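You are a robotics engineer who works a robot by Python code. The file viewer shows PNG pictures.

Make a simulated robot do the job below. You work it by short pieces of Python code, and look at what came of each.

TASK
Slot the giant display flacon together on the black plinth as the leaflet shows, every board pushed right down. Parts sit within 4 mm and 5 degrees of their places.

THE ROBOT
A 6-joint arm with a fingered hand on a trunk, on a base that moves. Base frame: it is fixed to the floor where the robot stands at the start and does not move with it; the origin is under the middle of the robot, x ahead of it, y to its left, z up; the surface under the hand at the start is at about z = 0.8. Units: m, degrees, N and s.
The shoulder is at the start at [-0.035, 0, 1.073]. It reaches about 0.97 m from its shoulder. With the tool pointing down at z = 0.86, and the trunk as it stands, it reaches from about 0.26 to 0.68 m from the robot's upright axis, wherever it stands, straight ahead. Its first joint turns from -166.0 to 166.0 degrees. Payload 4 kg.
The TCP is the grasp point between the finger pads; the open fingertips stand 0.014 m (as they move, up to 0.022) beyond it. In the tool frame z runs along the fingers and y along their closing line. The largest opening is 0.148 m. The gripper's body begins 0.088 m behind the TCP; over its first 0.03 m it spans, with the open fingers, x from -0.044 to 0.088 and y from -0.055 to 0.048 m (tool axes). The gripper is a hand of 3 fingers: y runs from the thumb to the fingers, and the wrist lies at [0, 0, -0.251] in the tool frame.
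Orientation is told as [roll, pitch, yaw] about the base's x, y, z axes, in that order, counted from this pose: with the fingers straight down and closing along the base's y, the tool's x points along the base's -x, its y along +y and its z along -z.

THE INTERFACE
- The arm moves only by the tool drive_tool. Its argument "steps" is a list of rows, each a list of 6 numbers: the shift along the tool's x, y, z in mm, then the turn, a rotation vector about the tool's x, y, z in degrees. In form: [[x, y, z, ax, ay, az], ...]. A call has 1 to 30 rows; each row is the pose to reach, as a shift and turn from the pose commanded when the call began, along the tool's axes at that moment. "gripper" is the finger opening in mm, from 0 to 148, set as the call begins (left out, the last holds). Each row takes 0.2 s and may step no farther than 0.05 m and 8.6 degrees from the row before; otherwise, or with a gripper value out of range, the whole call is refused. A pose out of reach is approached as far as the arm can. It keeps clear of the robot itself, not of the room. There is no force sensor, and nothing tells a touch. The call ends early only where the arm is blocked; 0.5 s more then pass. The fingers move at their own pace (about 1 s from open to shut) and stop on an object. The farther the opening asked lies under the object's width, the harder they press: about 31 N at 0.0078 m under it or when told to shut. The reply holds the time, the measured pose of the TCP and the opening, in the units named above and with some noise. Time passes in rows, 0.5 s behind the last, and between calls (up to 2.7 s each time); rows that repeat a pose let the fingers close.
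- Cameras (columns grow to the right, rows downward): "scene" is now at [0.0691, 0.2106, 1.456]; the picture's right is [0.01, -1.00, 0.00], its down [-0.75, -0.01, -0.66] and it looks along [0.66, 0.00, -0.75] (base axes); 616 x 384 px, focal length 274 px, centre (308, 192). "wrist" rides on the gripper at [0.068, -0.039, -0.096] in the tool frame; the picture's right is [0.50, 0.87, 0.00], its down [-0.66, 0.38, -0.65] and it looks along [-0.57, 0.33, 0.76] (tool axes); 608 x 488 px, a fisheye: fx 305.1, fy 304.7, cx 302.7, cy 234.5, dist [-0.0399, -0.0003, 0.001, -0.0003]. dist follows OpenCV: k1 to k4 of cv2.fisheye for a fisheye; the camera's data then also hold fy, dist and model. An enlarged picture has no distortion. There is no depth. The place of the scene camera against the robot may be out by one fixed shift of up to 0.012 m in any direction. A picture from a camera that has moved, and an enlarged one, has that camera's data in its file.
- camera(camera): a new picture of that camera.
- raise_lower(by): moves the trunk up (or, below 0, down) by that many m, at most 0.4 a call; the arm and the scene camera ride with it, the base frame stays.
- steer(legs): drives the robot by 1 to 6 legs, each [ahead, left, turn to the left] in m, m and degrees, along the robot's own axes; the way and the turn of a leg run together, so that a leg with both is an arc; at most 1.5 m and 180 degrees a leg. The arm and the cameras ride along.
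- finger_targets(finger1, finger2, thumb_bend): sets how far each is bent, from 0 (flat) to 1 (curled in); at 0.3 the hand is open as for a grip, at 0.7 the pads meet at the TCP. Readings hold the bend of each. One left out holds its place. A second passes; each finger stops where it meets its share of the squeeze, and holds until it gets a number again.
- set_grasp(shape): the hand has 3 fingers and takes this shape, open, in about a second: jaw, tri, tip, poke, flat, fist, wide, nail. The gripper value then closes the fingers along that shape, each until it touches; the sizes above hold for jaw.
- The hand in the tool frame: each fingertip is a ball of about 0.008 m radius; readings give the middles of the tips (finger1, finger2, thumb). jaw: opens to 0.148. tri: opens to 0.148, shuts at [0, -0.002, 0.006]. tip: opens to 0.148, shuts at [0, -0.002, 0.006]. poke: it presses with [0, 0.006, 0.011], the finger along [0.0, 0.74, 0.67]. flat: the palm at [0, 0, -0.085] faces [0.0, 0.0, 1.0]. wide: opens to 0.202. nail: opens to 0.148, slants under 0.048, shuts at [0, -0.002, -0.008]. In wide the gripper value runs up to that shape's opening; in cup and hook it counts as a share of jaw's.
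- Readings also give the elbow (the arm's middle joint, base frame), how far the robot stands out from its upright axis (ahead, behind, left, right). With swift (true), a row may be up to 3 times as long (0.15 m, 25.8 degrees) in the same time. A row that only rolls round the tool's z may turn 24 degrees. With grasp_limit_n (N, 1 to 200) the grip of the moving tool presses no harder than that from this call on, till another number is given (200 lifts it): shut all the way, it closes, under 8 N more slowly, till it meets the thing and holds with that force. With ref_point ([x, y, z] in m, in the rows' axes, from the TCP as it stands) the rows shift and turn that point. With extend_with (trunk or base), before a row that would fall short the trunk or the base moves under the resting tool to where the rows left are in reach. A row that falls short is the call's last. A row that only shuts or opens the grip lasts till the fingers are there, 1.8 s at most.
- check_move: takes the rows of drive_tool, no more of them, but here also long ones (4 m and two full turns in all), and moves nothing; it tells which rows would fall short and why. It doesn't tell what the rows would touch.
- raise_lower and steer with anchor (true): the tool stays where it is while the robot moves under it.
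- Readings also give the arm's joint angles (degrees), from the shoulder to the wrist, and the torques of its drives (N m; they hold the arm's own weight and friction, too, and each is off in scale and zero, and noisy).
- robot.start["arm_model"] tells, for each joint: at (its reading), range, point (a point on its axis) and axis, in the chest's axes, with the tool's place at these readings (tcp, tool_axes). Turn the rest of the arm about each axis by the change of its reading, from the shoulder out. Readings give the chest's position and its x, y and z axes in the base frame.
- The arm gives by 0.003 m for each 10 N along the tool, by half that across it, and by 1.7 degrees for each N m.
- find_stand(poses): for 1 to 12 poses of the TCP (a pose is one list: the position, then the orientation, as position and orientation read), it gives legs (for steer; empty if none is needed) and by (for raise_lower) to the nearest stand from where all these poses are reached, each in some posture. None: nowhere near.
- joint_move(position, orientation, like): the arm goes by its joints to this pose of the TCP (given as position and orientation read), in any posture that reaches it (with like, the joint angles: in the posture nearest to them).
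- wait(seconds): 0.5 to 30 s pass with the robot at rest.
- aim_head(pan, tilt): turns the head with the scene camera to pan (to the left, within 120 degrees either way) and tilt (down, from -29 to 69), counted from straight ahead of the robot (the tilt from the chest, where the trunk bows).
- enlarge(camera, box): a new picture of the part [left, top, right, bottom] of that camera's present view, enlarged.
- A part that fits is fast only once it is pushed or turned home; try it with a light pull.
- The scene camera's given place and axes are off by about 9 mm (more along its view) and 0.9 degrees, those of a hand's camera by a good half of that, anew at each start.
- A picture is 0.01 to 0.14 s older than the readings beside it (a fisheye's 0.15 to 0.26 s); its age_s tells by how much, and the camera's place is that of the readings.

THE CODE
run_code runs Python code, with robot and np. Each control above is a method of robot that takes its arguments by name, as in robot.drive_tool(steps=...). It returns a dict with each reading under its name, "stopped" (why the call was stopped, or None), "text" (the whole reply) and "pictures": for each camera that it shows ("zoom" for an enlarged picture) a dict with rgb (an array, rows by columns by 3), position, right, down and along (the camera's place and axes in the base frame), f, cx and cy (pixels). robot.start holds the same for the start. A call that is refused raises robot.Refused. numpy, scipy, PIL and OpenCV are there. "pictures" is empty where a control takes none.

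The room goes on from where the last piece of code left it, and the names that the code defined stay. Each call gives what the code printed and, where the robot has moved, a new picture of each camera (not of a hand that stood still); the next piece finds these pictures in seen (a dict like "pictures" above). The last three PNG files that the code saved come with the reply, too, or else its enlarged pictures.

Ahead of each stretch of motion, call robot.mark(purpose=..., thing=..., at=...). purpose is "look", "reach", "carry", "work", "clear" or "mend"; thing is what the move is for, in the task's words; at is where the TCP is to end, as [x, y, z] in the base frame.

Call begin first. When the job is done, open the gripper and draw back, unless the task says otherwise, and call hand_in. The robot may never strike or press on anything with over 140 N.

Request:
begin()

```text
The code runs in /workdir/runs/start0.
t: 0.0
position: [0.4605, -0.0631, 1.0085]
orientation: [0.0, 0.0, 0.1]
gripper_width: 0.148
shape: jaw
bend: [0.3, 0.3, 0.3]
fingertips: [[0.0715, 0.0411, 0.0059], [-0.0702, 0.041, 0.0058], [-0.0009, -0.0822, 0.0054]]
joint angles: [7.9, 13.4, 0.0, 97.4, 1.5, 59.5, -98.6]
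joint torques: [-0.82, -16.76, -1.21, -5.44, -0.07, -0.21, 0.1]
elbow: [0.1478, -0.0167, 1.4029]
trunk travel left (down, up): [-0.225, 0.092]
robot x, y, heading: [-0.0049, 0.0023, 0.3]
stands out: [0.543, 0.302, 0.334, 0.26]
chest position: [-0.0639, -0.0004, 1.0786]
chest axes: [[0.9857, 0.0, -0.1686], [0.0, 1.0, 0.0], [0.1686, 0.0, 0.9857]]
head pan, tilt: [0.4, 49.0]
at 0 s; pictures: scene, wrist
```

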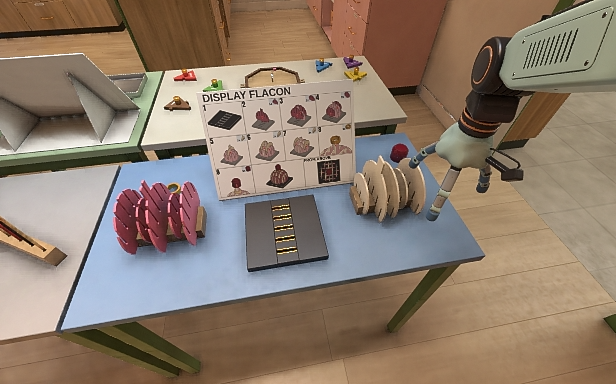

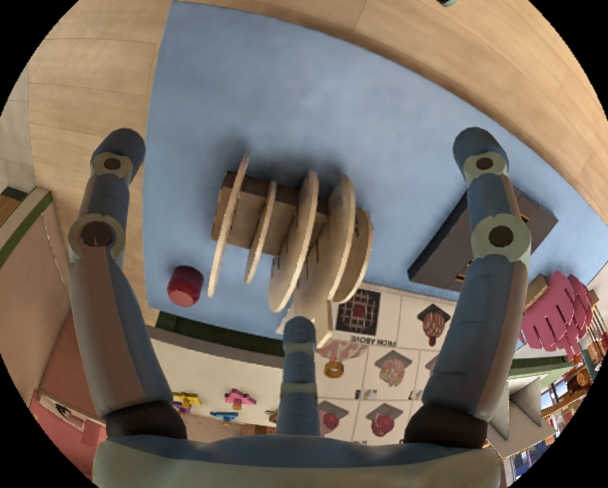

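```python
from PIL import Image
import json
print({k:v for k,v in robot.start.items() if k not in('pictures','text')})
for k,p in robot.start['pictures'].items():
    print(k,{a:b for a,b in p.items() if a!='rgb'})
def zoom(cam,box,name):
    r=robot.enlarge(camera=cam,box=box)
    p=r['pictures']['zoom']
    Image.fromarray(p['rgb']).save(name)
    print(name,p['rgb'].shape,{a:b for a,b in p.items() if a!='rgb'})
    return p
z1=zoom('scene',[195,80,365,205],'z1.png')
z2=zoom('scene',[100,165,220,265],'z2.png')
z3=zoom('scene',[335,135,445,230],'z3.png')
```

```text
{'stopped': None, 't': 0.0, 'position': [0.4605, -0.0631, 1.0085], 'orientation': [0.0, 0.0, 0.1], 'gripper_width': 0.148, 'shape': 'jaw', 'bend': [0.3, 0.3, 0.3], 'fingertips': [[0.0715, 0.0411, 0.0059], [-0.0702, 0.041, 0.0058], [-0.0009, -0.0822, 0.0054]], 'joint angles': [7.9, 13.4, 0.0, 97.4, 1.5, 59.5, -98.6], 'joint torques': [-0.82, -16.76, -1.21, -5.44, -0.07, -0.21, 0.1], 'elbow': [0.1478, -0.0167, 1.4029], 'trunk travel left (down, up)': [-0.225, 0.092], 'robot x, y, heading': [-0.0049, 0.0023, 0.3], 'stands out': [0.543, 0.302, 0.334, 0.26], 'chest position': [-0.0639, -0.0004, 1.0786], 'chest axes': [[0.9857, 0.0, -0.1686], [0.0, 1.0, 0.0], [0.1686, 0.0, 0.9857]], 'head pan, tilt': [0.4, 49.0], 'arm_model': {'at': [7.89, 13.45, 0.0, 97.41, 1.54, 59.52, -98.55], 'range': [[-164.0, 164.0], [-84.0, 118.0], [0.0, 0.0], [2.0, 147.0], [-164.0, 164.0], [-115.0, 115.0], [-172.0, 172.0]], 'point': [[0.03, 0.0, -0.1675], [0.03, 0.0, 0.0], [0.0559, -0.0036, 0.1092], [0.1529, -0.017, 0.3553], [0.2686, -0.0331, 0.3514], [0.4862, -0.0632, 0.2678], [0.498, -0.0632, 0.1988]], 'axis': [[0.0, 0.0, -1.0], [0.1373, 0.9905, 0.0], [0.0, 0.0, 0.0], [0.1373, 0.9905, 0.0], [0.9256, -0.1283, -0.3561], [0.1467, 0.9889, 0.025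], [0.1688, -0.0001, -0.9857]], 'slides': [False, False, False, False, False, False, False], 'tcp': [0.5285, -0.0632, 0.0207], 'tool_axes': [[-0.9857, 0.0, -0.1688], [0.0001, 1.0, -0.0001], [0.1688, -0.0001, -0.9857]]}}
scene {'position': array([0.0691, 0.2106, 1.456 ]), 'right': array([ 0.0069, -1.    ,  0.    ]), 'down': array([-0.7543, -0.0052, -0.6565]), 'along': array([ 0.6565,  0.0046, -0.7544]), 'f': 274.4, 'cx': 308.0, 'cy': 192.0, 'age_s': 0.034}
wrist {'position': array([ 0.3912, -0.1029,  1.1054]), 'right': array([-0.5015,  0.8653, -0.0014]), 'down': array([0.6548, 0.3804, 0.6531]), 'along': array([ 0.5656,  0.3266, -0.7573]), 'f': 305.1, 'cx': 302.7, 'cy': 234.5, 'fy': 304.7, 'dist': array([-0.0399, -0.0003,  0.001 , -0.0003]), 'model': 'fisheye', 'age_s': 0.194}
z1.png (384, 616, 3) {'position': array([0.0691, 0.2106, 1.456 ]), 'right': array([ 0.0069, -1.    ,  0.    ]), 'down': array([-0.7543, -0.0052, -0.6565]), 'along': array([ 0.6565,  0.0046, -0.7544]), 'f': 843.0, 'cx': 394.0, 'cy': 344.1, 'age_s': 0.034}
z2.png (384, 616, 3) {'position': array([0.0691, 0.2106, 1.456 ]), 'right': array([ 0.0069, -1.    ,  0.    ]), 'down': array([-0.7543, -0.0052, -0.6565]), 'along': array([ 0.6565,  0.0046, -0.7544]), 'f': 1053.8, 'cx': 876.3, 'cy': 103.7, 'age_s': 0.034}
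z3.png (384, 616, 3) {'position': array([0.0691, 0.2106, 1.456 ]), 'right': array([ 0.0069, -1.    ,  0.    ]), 'down': array([-0.7543, -0.0052, -0.6565]), 'along': array([ 0.6565,  0.0046, -0.7544]), 'f': 1109.3, 'cx': -23.5, 'cy': 230.4, 'age_s': 0.034}
at 0 s; pictures: z1.png, z2.png, z3.png
```

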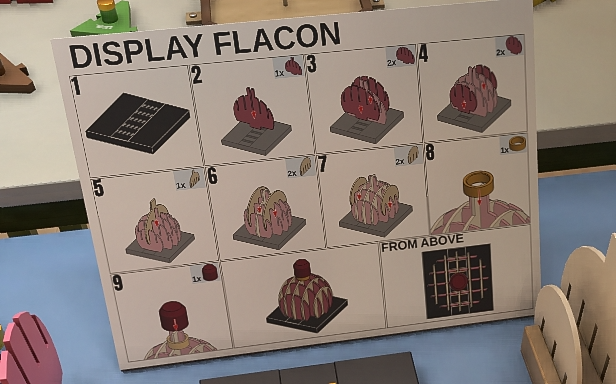

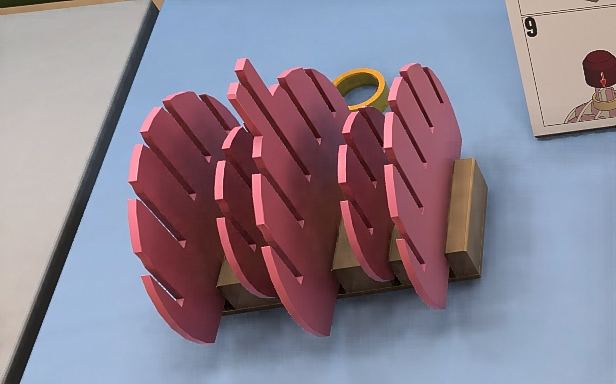

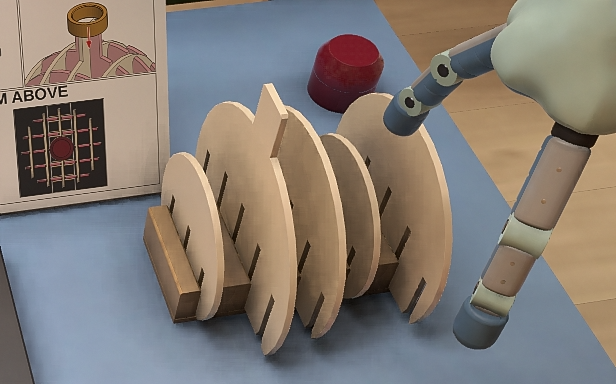

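```python
z4=zoom('scene',[200,95,285,165],'z1.png')
z5=zoom('scene',[270,90,355,160],'z2.png')
z6=zoom('scene',[255,140,360,195],'z3.png')
```

```text
z1.png (384, 616, 3) {'position': array([0.0691, 0.2106, 1.456 ]), 'right': array([ 0.0069, -1.    ,  0.    ]), 'down': array([-0.7543, -0.0052, -0.6565]), 'along': array([ 0.6565,  0.0046, -0.7544]), 'f': 1505.4, 'cx': 667.3, 'cy': 532.1, 'age_s': 0.034}
z2.png (384, 616, 3) {'position': array([0.0691, 0.2106, 1.456 ]), 'right': array([ 0.0069, -1.    ,  0.    ]), 'down': array([-0.7543, -0.0052, -0.6565]), 'along': array([ 0.6565,  0.0046, -0.7544]), 'f': 1505.4, 'cx': 283.3, 'cy': 559.5, 'age_s': 0.034}
z3.png (384, 616, 3) {'position': array([0.0691, 0.2106, 1.456 ]), 'right': array([ 0.0069, -1.    ,  0.    ]), 'down': array([-0.7543, -0.0052, -0.6565]), 'along': array([ 0.6565,  0.0046, -0.7544]), 'f': 1610.0, 'cx': 310.9, 'cy': 335.7, 'age_s': 0.034}
at 0 s; pictures: z1.png, z2.png, z3.png
```

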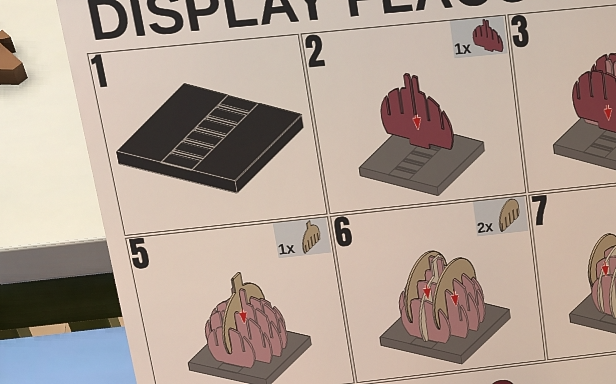

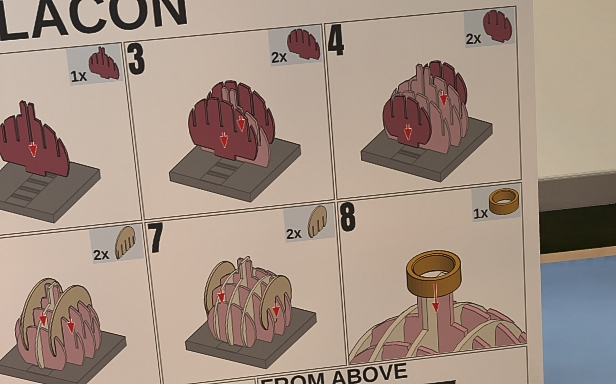

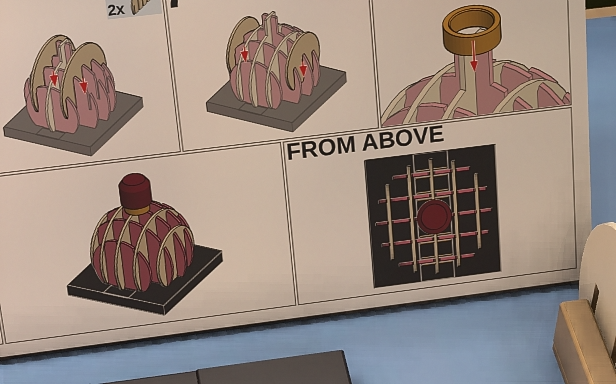

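```python
z7=zoom('scene',[232,190,342,276],'z1.png')
z8=zoom('wrist',[190,130,400,350],'z2.png')
z9=zoom('wrist',[280,270,480,450],'z3.png')
```

```text
z1.png (384, 616, 3) {'position': array([0.0691, 0.2106, 1.456 ]), 'right': array([ 0.0069, -1.    ,  0.    ]), 'down': array([-0.7543, -0.0052, -0.6565]), 'along': array([ 0.6565,  0.0046, -0.7544]), 'f': 1225.4, 'cx': 401.8, 'cy': 8.9, 'age_s': 0.034}
z2.png (608, 608, 3) {'position': array([ 0.3912, -0.1029,  1.1054]), 'right': array([-0.5015,  0.8653, -0.0014]), 'down': array([0.6548, 0.3804, 0.6531]), 'along': array([ 0.5656,  0.3266, -0.7573]), 'f': 755.6, 'cx': 327.2, 'cy': 286.8, 'age_s': 0.194}
z3.png (608, 608, 3) {'position': array([ 0.3912, -0.1029,  1.1054]), 'right': array([-0.5015,  0.8653, -0.0014]), 'down': array([0.6548, 0.3804, 0.6531]), 'along': array([ 0.5656,  0.3266, -0.7573]), 'f': 620.9, 'cx': 57.5, 'cy': -67.4, 'age_s': 0.194}
at 0 s; pictures: z1.png, z2.png, z3.png
```

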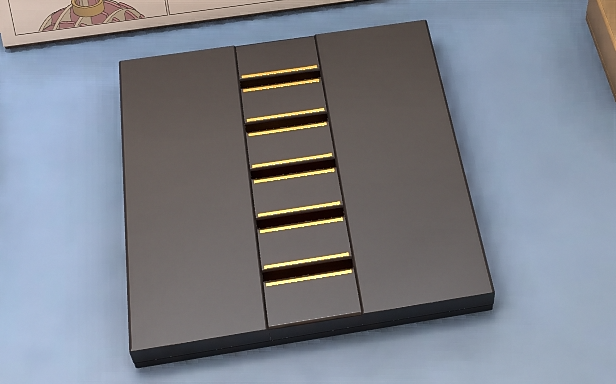

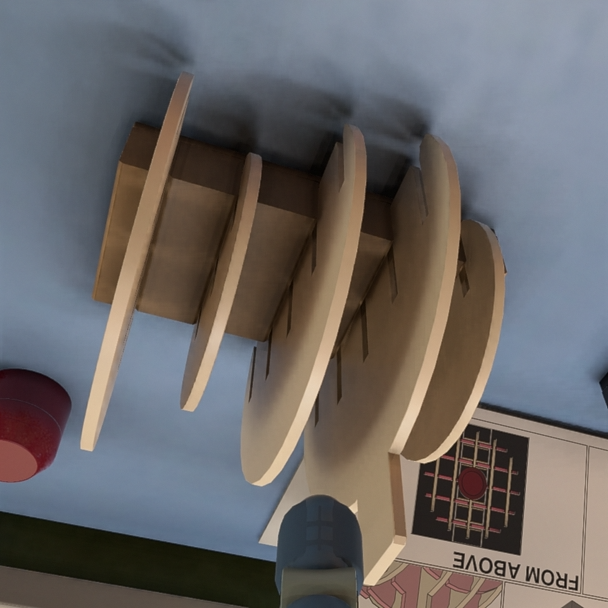

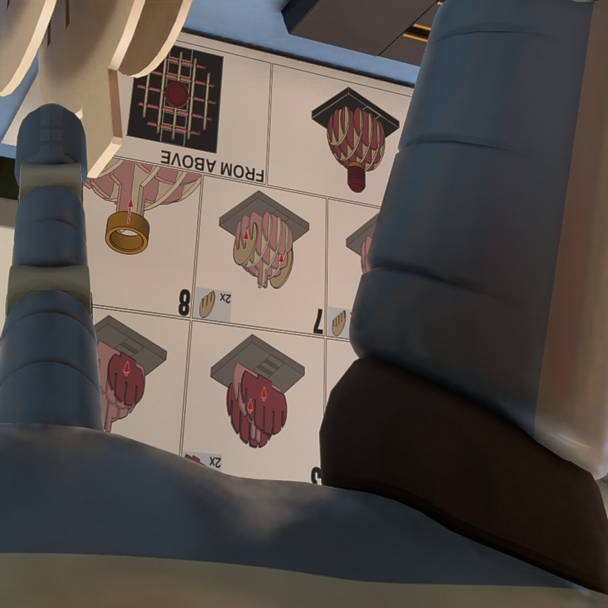

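```python
import cv2, pickle, os
from scipy.spatial.transform import Rotation as Rot
np.set_printoptions(precision=4,suppress=True,linewidth=160)
def mosaic(box,S=6):
    # scene mosaic at S times; returns camera dict
    l,t,r,b=box
    W,H=int((r-l)*S),int((b-t)*S)
    out=np.zeros((H,W,3),np.float32); wt=np.zeros((H,W),np.float32)
    f=274.4*S; cx=(308-l)*S; cy=(192-t)*S
    tw,th=102,64
    nx=max(1,int(np.ceil((r-l-6)/(tw-6)))); ny=max(1,int(np.ceil((b-t-6)/(th-6))))
    for x0 in (np.linspace(l,r-tw,nx) if nx>1 else [(l+r-tw)/2]):
        for y0 in (np.linspace(t,b-th,ny) if ny>1 else [(t+b-th)/2]):
            x0=int(np.clip(round(x0),0,616-tw)); y0=int(np.clip(round(y0),0,384-th))
            p=robot.enlarge(camera='scene',box=[x0,y0,x0+tw,y0+th])['pictures']['zoom']
            s=f/p['f']
            M=np.array([[s,0,cx-s*p['cx']],[0,s,cy-s*p['cy']]])
            # pixel-centre convention: coordinates continuous, pixel i covers [i,i+1]
            M2=M.copy(); M2[:,2]+=0.5*s-0.5
            im=cv2.warpAffine(p['rgb'].astype(np.float32),M2,(W,H),flags=cv2.INTER_CUBIC,borderMode=cv2.BORDER_REPLICATE)
            hh,ww=p['rgb'].shape[:2]
            w0=np.minimum(np.minimum(np.arange(ww),np.arange(ww)[::-1])[None,:],np.minimum(np.arange(hh),np.arange(hh)[::-1])[:,None]).astype(np.float32)+0.01
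            w=cv2.warpAffine(np.minimum(w0,20),M2,(W,H))
            out+=im*w[...,None]; wt+=w
    out=np.clip(out/np.maximum(wt,1e-6)[...,None],0,255).astype(np.uint8)
    c={k:p[k] for k in('position','right','down','along')}
    c.update(rgb=out,f=f,cx=cx,cy=cy)
    return c
def save(c,name,scale=1,gamma=1):
    im=c['rgb'] if isinstance(c,dict) else c
    if gamma!=1: im=(255*(im/255.)**gamma).astype(np.uint8)
    if scale!=1: im=cv2.resize(im,None,fx=scale,fy=scale,interpolation=cv2.INTER_CUBIC)
    Image.fromarray(im).save(name)
mP0=mosaic([106,172,216,262]); mC0=mosaic([342,138,444,228]); mB0=mosaic([236,190,338,276])
save(mP0,'a.png',2,0.8);save(mC0,'b.png',2,0.8);save(mB0,'c.png',2,0.8)
```

```text
at 0 s; pictures: a.png, b.png, c.png
```

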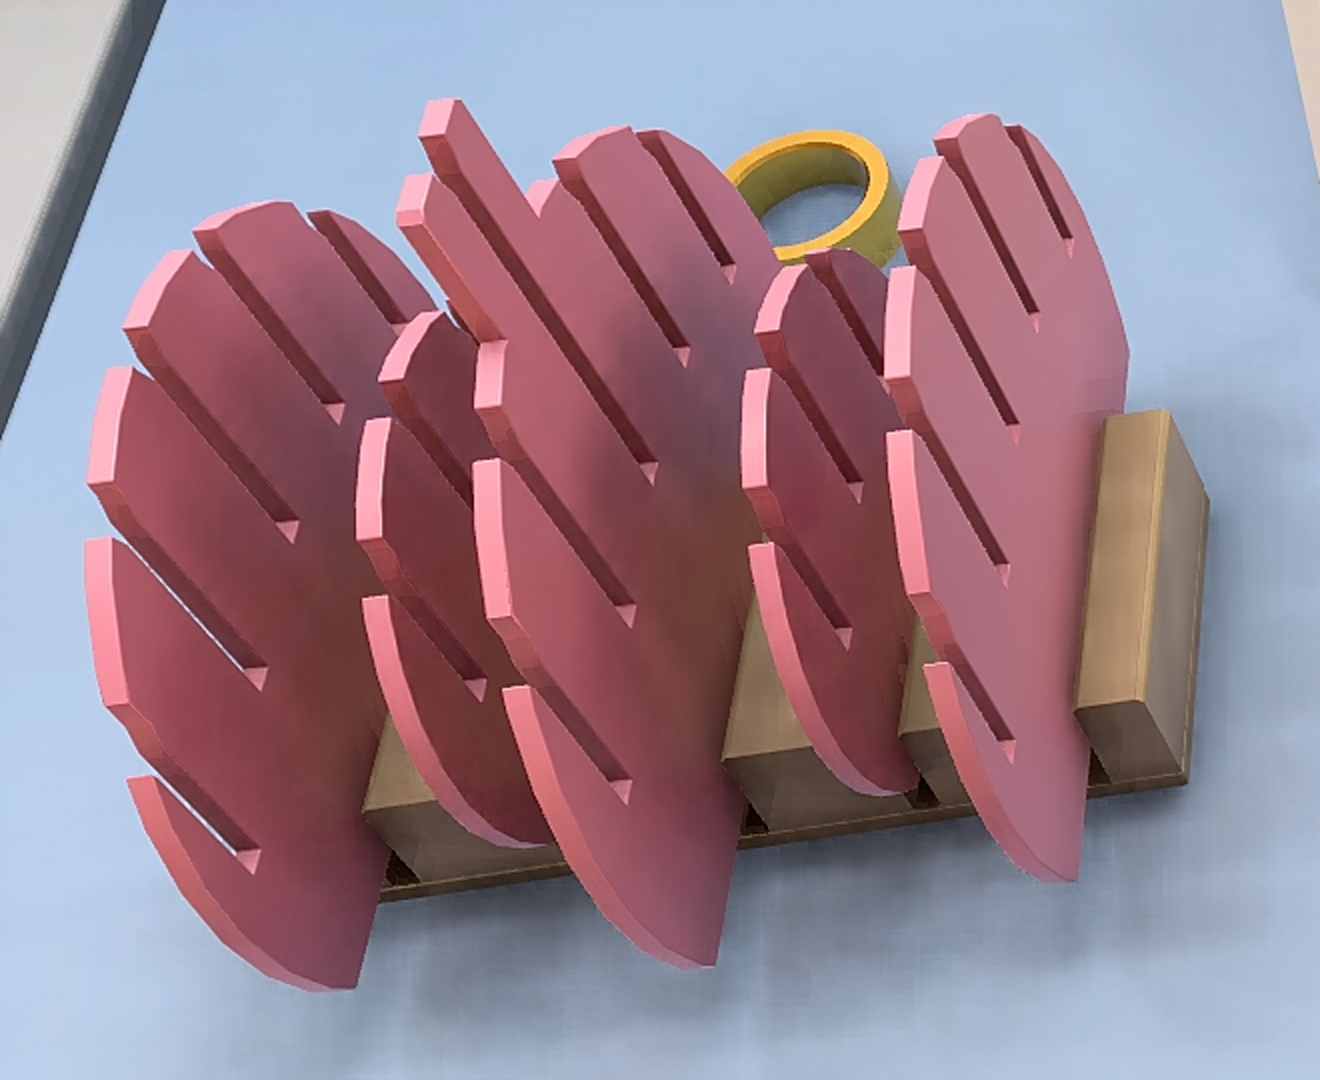

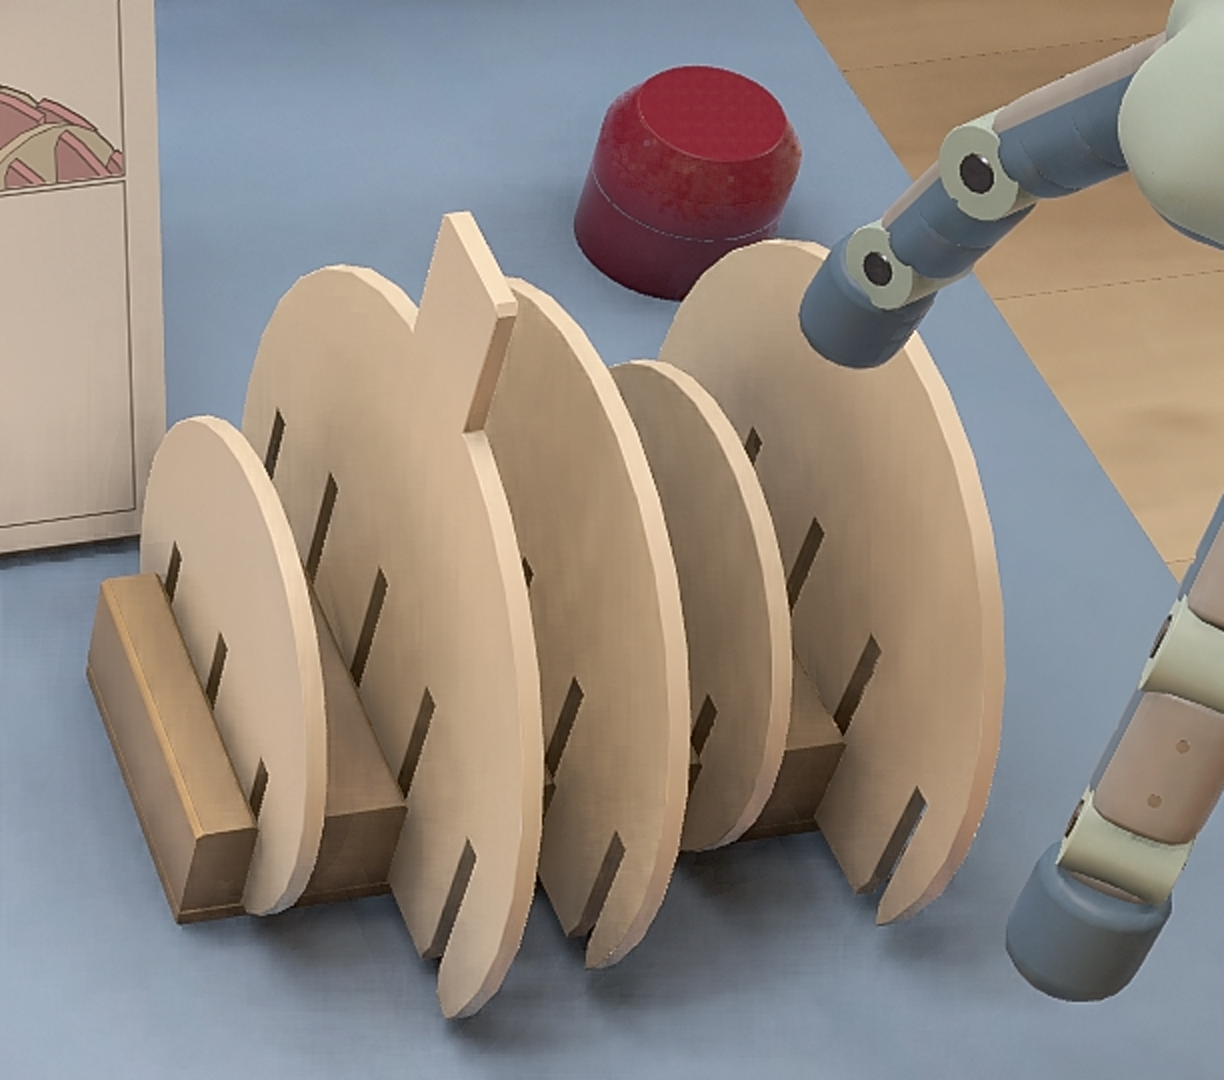

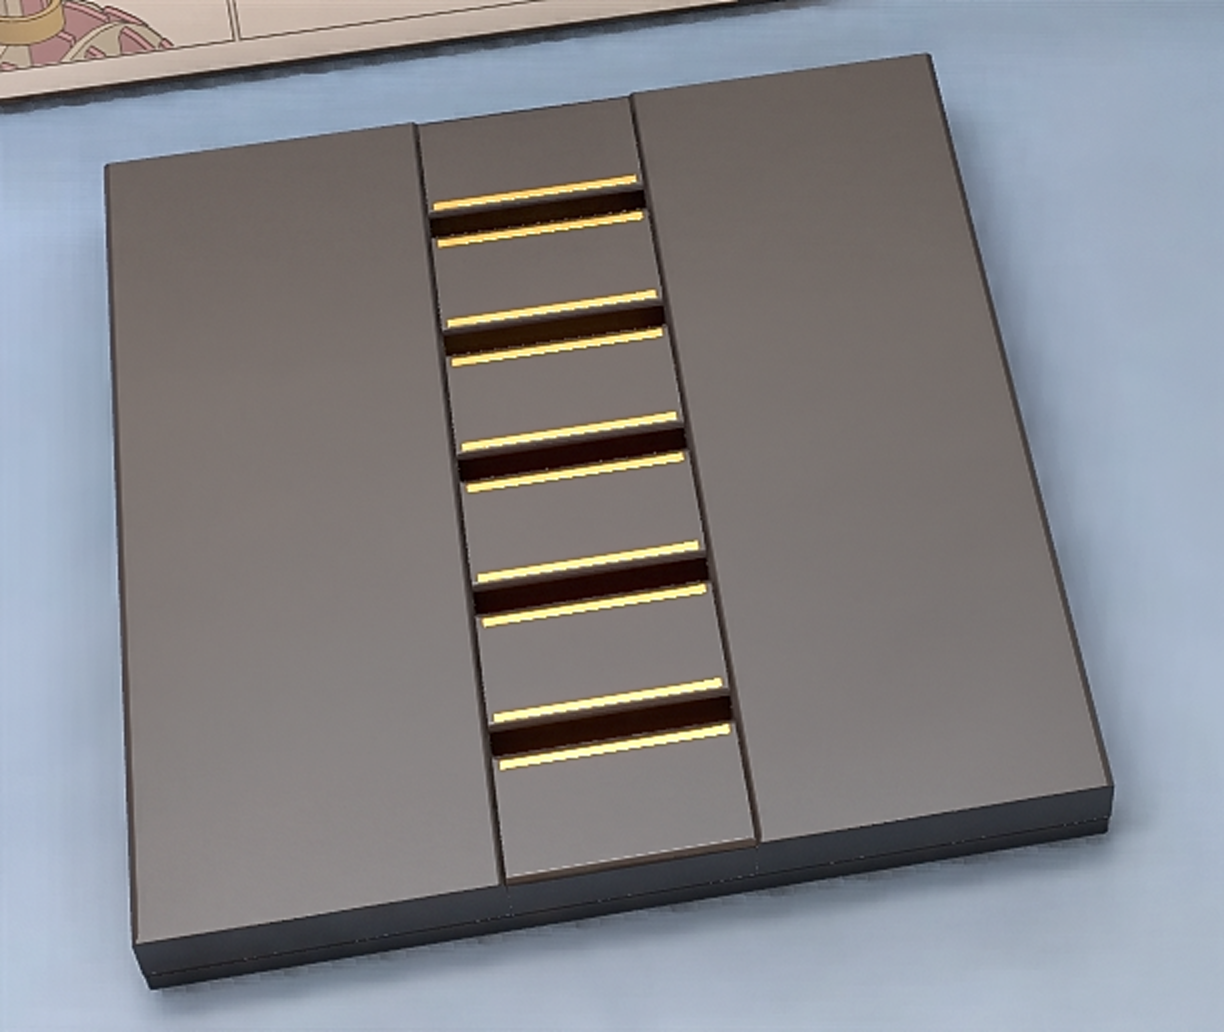

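```python
mL0=mosaic([196,80,362,202])
save(mL0['rgb'][60:420],'a.png',2);save(mL0['rgb'][290:730],'b.png',2)
```

```text
at 0 s; pictures: a.png, b.png
```

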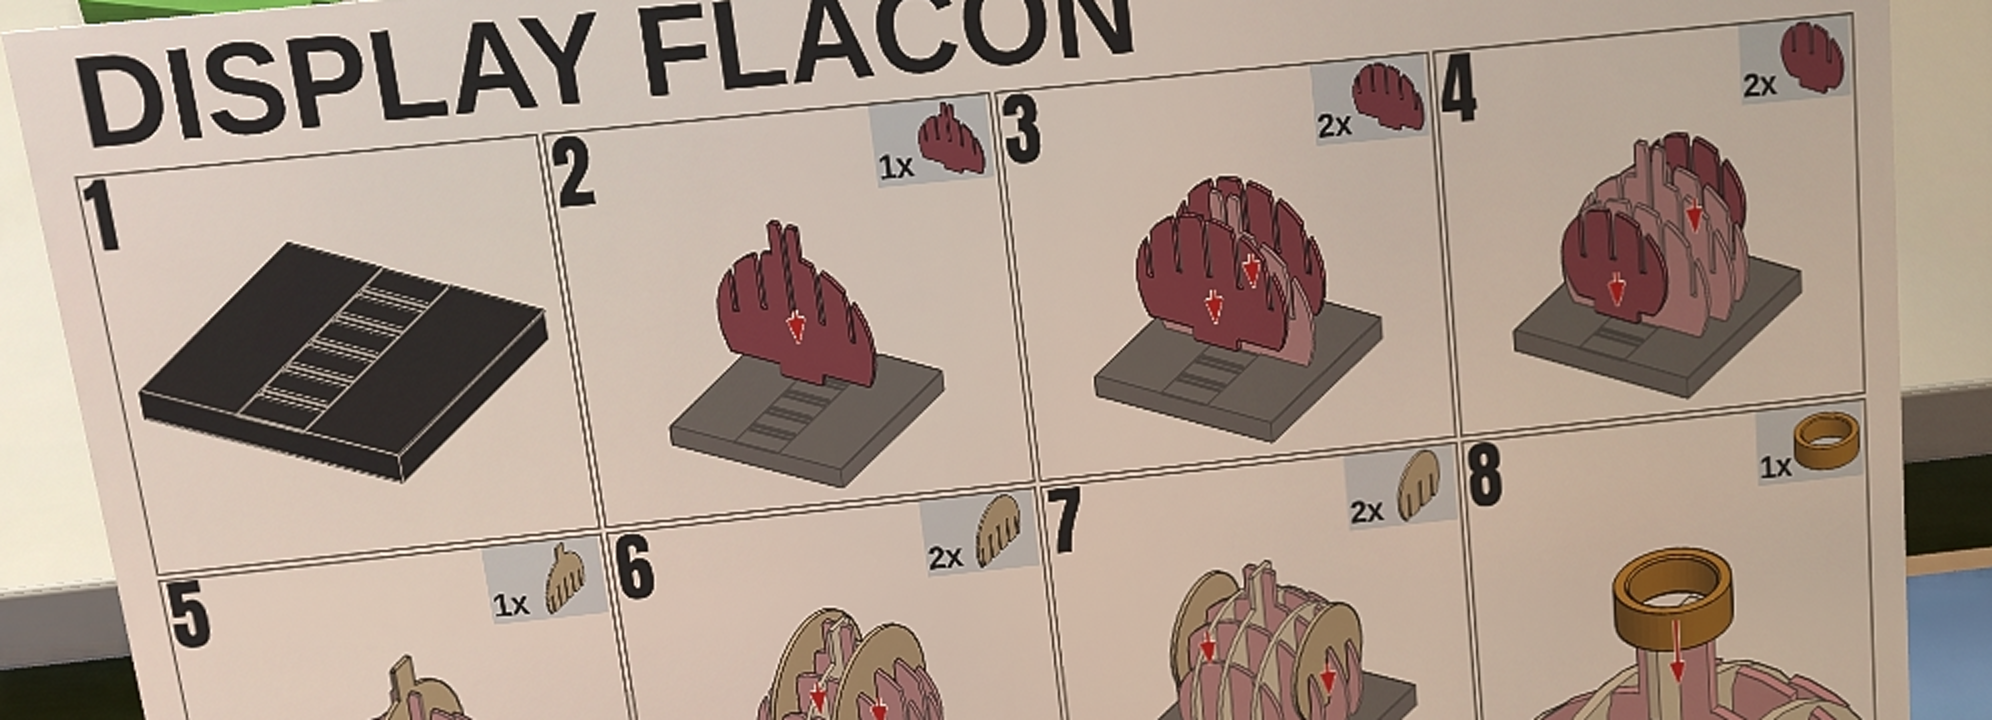

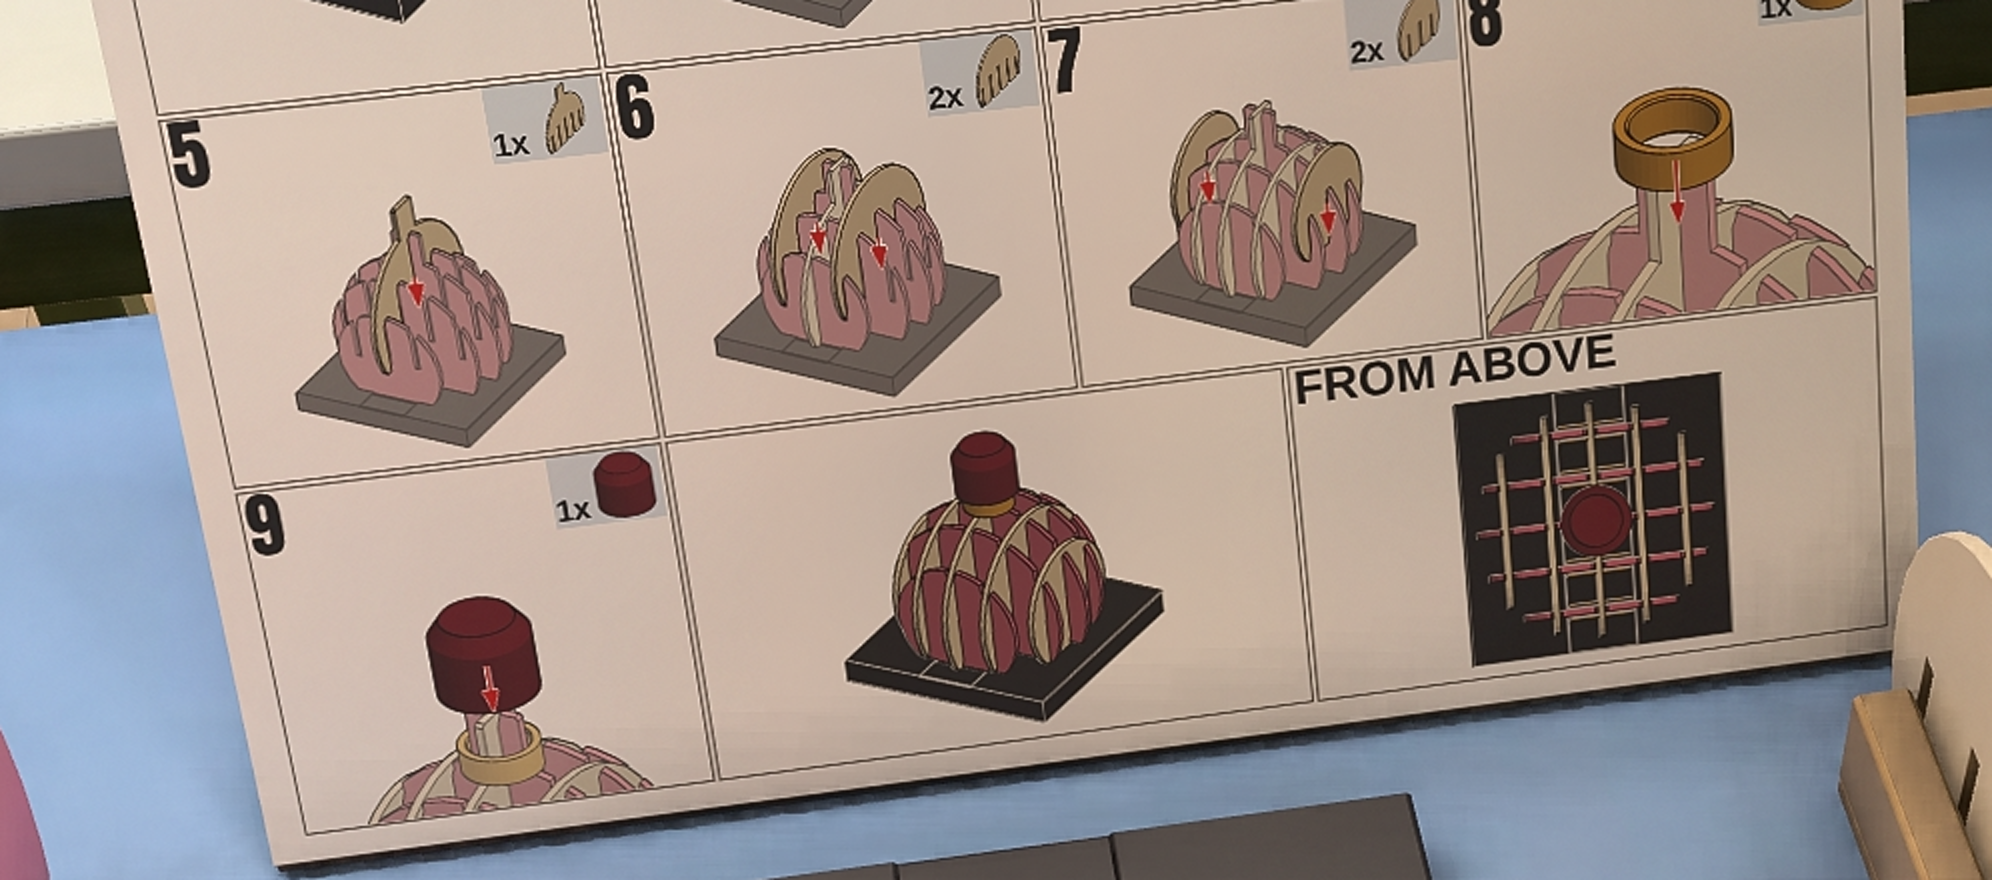

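```python
def camR(c): return np.array([c['right'],c['down'],c['along']]).T
def ortho(R):
    u,s,vt=np.linalg.svd(R); return u@vt
def ray(c,u,v):
    if c.get('model')=='fisheye':
        x=(u-c['cx'])/c['f']; y=(v-c['cy'])/c['fy']; rd=np.hypot(x,y); th=rd; k=c['dist']
        for i in range(20): th=rd/(1+k[0]*th**2+k[1]*th**4+k[2]*th**6+k[3]*th**8)
        d=np.array([x/rd*np.sin(th),y/rd*np.sin(th),np.cos(th)])
    else: d=np.array([(u-c['cx'])/c['f'],(v-c['cy'])/c['f'],1])
    d=ortho(camR(c))@d; return d/np.linalg.norm(d)
def proj(c,P):
    q=(np.atleast_2d(P)-c['position'])@ortho(camR(c))
    if c.get('model')=='fisheye':
        r=np.hypot(q[:,0],q[:,1]); th=np.arctan2(r,q[:,2]); k=c['dist']
        rd=th*(1+k[0]*th**2+k[1]*th**4+k[2]*th**6+k[3]*th**8)
        return np.c_[c['cx']+c['f']*rd*q[:,0]/r,c['cy']+c['fy']*rd*q[:,1]/r]
    return np.c_[c['cx']+c['f']*q[:,0]/q[:,2],c['cy']+c['f']*q[:,1]/q[:,2]]
def onz(c,u,v,z):
    d=ray(c,u,v); return c['position']+d*(z-c['position'][2])/d[2]
def tri(obs):
    A=np.zeros((3,3));b=np.zeros(3)
    for c,u,v in obs:
        d=ray(c,u,v);M=np.eye(3)-np.outer(d,d);A+=M;b+=M@c['position']
    P=np.linalg.solve(A,b)
    return P,[np.linalg.norm(np.cross(P-c['position'],ray(c,u,v))) for c,u,v in obs]
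S0=robot.start['pictures']['scene'];W0=robot.start['pictures']['wrist']
for n,(u,v) in dict(bl=(105,165),br=(930,53),fr=(1113,785),fl=(133,944),s1=(537,213),s2=(554,329),s3=(572,453),s4=(591,585),s5=(612,725),s3l=(458,469),s3r=(686,437)).items():
    print(n,onz(mB0,u/2,v/2,0.824))
print('bottom',onz(mB0,75,495,0.8),onz(mB0,554,416,0.8))
for n,(u,v) in dict(tfl=(61,331),tfr=(485,256),tbr=(404,133),tbl=(110,163),legR=(392,331),leafL=(219,201),leafR=(354,183)).items(): print(n,onz(S0,u,v,0.8))
print('neck cream',tri([(mC0,507/2,304/2),(z8,400,540)]))
print('cap top',tri([(mC0,712/2,113/2),(W0,179,297)]))
print('ring',onz(mP0,808/2,196/2,0.82))
print('pinkrack',onz(mP0,1186/2,785/2,0.8),onz(mP0,380/2,903/2,0.8),onz(mP0,1208/2,505/2,0.8))
print('creamrack',onz(mC0,180/2,923/2,0.8),onz(mC0,818/2,832/2,0.8),onz(mC0,88/2,675/2,0.8))
```

```text
bl [0.572  0.4003 0.824 ]
br [0.6095 0.1977 0.824 ]
fr [0.4058 0.1602 0.824 ]
fl [0.3685 0.3623 0.824 ]
s1 [0.5578 0.2932 0.824 ]
s2 [0.5234 0.2868 0.824 ]
s3 [0.4887 0.2803 0.824 ]
s4 [0.4539 0.2738 0.824 ]
s5 [0.4192 0.2671 0.824 ]
s3l [0.4842 0.3059 0.824 ]
s3r [0.4932 0.2544 0.824 ]
bottom [0.3695 0.3629 0.8   ] [0.4073 0.1599 0.8   ]
tfl [0.2309 0.7551 0.8   ]
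tfr [ 0.4197 -0.2533  0.8   ]
tbr [ 0.9475 -0.1576  0.8   ]
tbl [0.7694 0.9066 0.8   ]
legR [0.236 0.027 0.8  ]
leafL [0.6013 0.4885 0.8   ]
leafR [0.68   0.0648 0.8   ]
neck cream (array([0.5706, 0.0244, 0.9815]), [np.float64(0.005914853833728181), np.float64(0.005914853833728237)])
cap top (array([ 0.7778, -0.0925,  0.8599]), [np.float64(0.007038447310769626), np.float64(0.007038447310769827)])
ring [0.6348 0.6332 0.82  ]
pinkrack [0.4712 0.4992 0.8   ] [0.4393 0.6725 0.8   ] [0.5512 0.5141 0.8   ]
creamrack [0.5512 0.0692 0.8   ] [ 0.5807 -0.0946  0.8   ] [0.6315 0.0844 0.8   ]
at 0 s; pictures: none, as the robot has not moved
```

```python
a0=np.radians(10.5); U=np.array([np.cos(a0),np.sin(a0),0]); V=np.array([-np.sin(a0),np.cos(a0),0]); Z=np.array([0,0,1.])
PC=np.array([0.489,0.280,0])
def T(u,v,z): return PC+u*U+v*V+z*Z
def pose(u,v,z,yaw): return list(map(float,T(u,v,z)))+[0,0,yaw]
pk=[pose(0.063,0.38,0.93,10.5),pose(0.063,0.38,1.06,10.5),pose(0.063,0.24,0.93,-169.5),pose(0.07,0,0.94,100.5),pose(0.07,0,1.08,100.5),pose(-0.07,0,0.94,-79.5)]
print(robot.find_stand(poses=pk)['text'])
cr=[pose(0.063,-0.37,0.93,10.5),pose(0.063,-0.37,1.1,10.5),pose(0.063,-0.23,0.93,-169.5),pose(0,0.07,1.1,-169.5),pose(0,0,1.16,10.5)]
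print(robot.find_stand(poses=cr)['text'])
print(robot.find_stand(poses=pk+cr)['text'])
print(robot.find_stand(poses=[pose(0.208,0.32,0.81,10.5),pose(0,0,1.05,10.5)])['text'])
print(robot.find_stand(poses=[pose(0.217,-0.416,0.83,10.5),pose(0,0,1.08,10.5)])['text'])
print(onz(W0,447,3,0.0),onz(W0,447,3,0.2))
zz=zoom('wrist',[340,0,560,130],'a.png')
wz=zoom('wrist',[400,170,580,330],'b.png')
```

```text
legs: [[0.15, 0.3, 0.0]]
by: 0.0
legs: [[0.15, 0.0, 0.0]]
by: 0.0
legs: [[0.225, 0.15, 0.0]]
by: 0.0
legs: [[0.225, 0.3, 0.0]]
by: 0.0
legs: [[0.3, 0.075, 0.0]]
by: -0.1
[0.0019 0.2704 0.    ] [0.0723 0.2029 0.2   ]
a.png (608, 608, 3) {'position': array([ 0.3912, -0.1029,  1.1054]), 'right': array([-0.5015,  0.8653, -0.0014]), 'down': array([0.6548, 0.3804, 0.6531]), 'along': array([ 0.5656,  0.3266, -0.7573]), 'f': 301.6, 'cx': -39.0, 'cy': 646.6, 'age_s': 0.194}
b.png (608, 608, 3) {'position': array([ 0.3912, -0.1029,  1.1054]), 'right': array([-0.5015,  0.8653, -0.0014]), 'down': array([0.6548, 0.3804, 0.6531]), 'along': array([ 0.5656,  0.3266, -0.7573]), 'f': 531.6, 'cx': -176.6, 'cy': 256.4, 'age_s': 0.194}
at 0 s; pictures: scene, wrist, a.png, b.png
```

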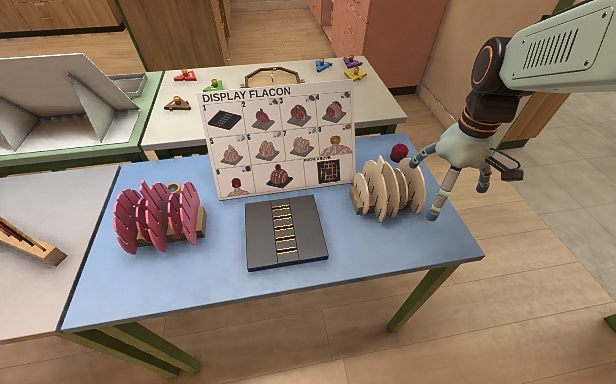

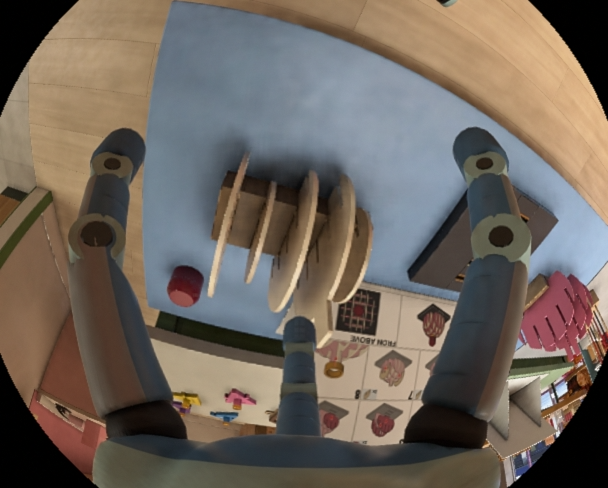

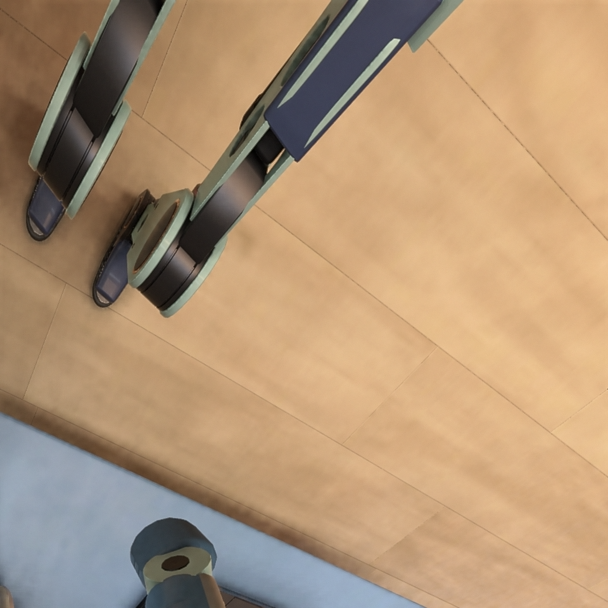

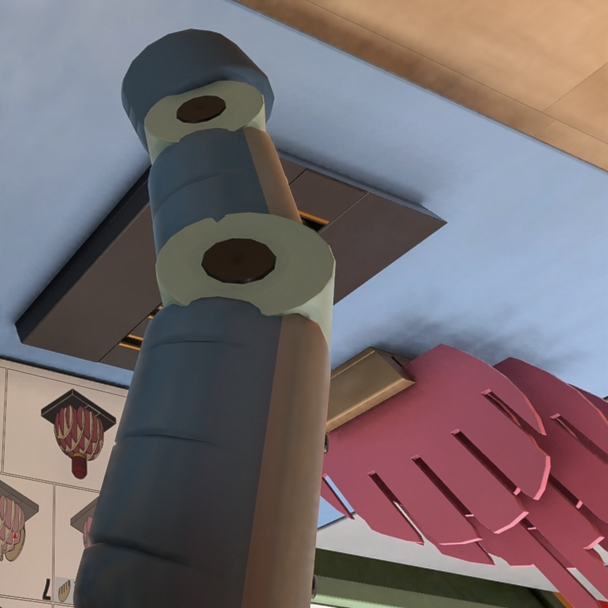

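```python
zz=zoom('wrist',[230,0,608,120],'a.png')
def wtiles(boxes):
    return [robot.enlarge(camera='wrist',box=b)['pictures']['zoom'] for b in boxes]
wC0=wtiles([[200,145,305,250],[200,215,305,320],[280,160,385,265],[265,250,370,355],[150,245,230,325],[395,225,470,300],[500,175,570,245],[505,255,605,365]])
def grid(ims,n):
    ims=[i['rgb'] if isinstance(i,dict) else i for i in ims]
    h=max(i.shape[0] for i in ims);w=max(i.shape[1] for i in ims)
    rows=int(np.ceil(len(ims)/n));o=np.zeros((rows*h,n*w,3),np.uint8)
    for k,i in enumerate(ims): o[k//n*h:k//n*h+i.shape[0],k%n*w:k%n*w+i.shape[1]]=i
    return o
save(grid(wC0[:4],2),'b.png',gamma=0.8);save(grid(wC0[4:],2),'c.png',gamma=0.8)
for w in wC0: print(w['f'],w['cx'],w['cy'],w['along'])
rs=[robot.camera(camera='scene') for i in range(4)]
for r in rs: print(r['text'],r['pictures']['scene']['position'],r['pictures']['scene']['along'])
```

```text
a.png (608, 608, 3) {'position': array([ 0.3912, -0.1029,  1.1054]), 'right': array([-0.5015,  0.8653, -0.0014]), 'down': array([0.6548, 0.3804, 0.6531]), 'along': array([ 0.5656,  0.3266, -0.7573]), 'f': 246.5, 'cx': 79.2, 'cy': 528.4, 'age_s': 0.194}
1635.6 595.4 520.5 [ 0.5656  0.3266 -0.7573]
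1639.6 595.3 110.5 [ 0.5656  0.3266 -0.7573]
1686.3 128.6 433.8 [ 0.5656  0.3266 -0.7573]
1608.6 217.6 -82.1 [ 0.5656  0.3266 -0.7573]
1829.1 1053.2 -41.0 [ 0.5656  0.3266 -0.7573]
1900.6 -596.3 101.3 [ 0.5656  0.3266 -0.7573]
1139.7 -881.7 441.3 [ 0.5656  0.3266 -0.7573]
294.7 -24.1 -24.1 [ 0.5656  0.3266 -0.7573]
taken [0.0691 0.2106 1.456 ] [ 0.6565  0.0046 -0.7544]
taken [0.0691 0.2106 1.456 ] [ 0.6565  0.0046 -0.7544]
taken [0.0691 0.2106 1.456 ] [ 0.6565  0.0046 -0.7544]
taken [0.0691 0.2106 1.456 ] [ 0.6565  0.0046 -0.7544]
at 0 s; pictures: a.png, b.png, c.png
```

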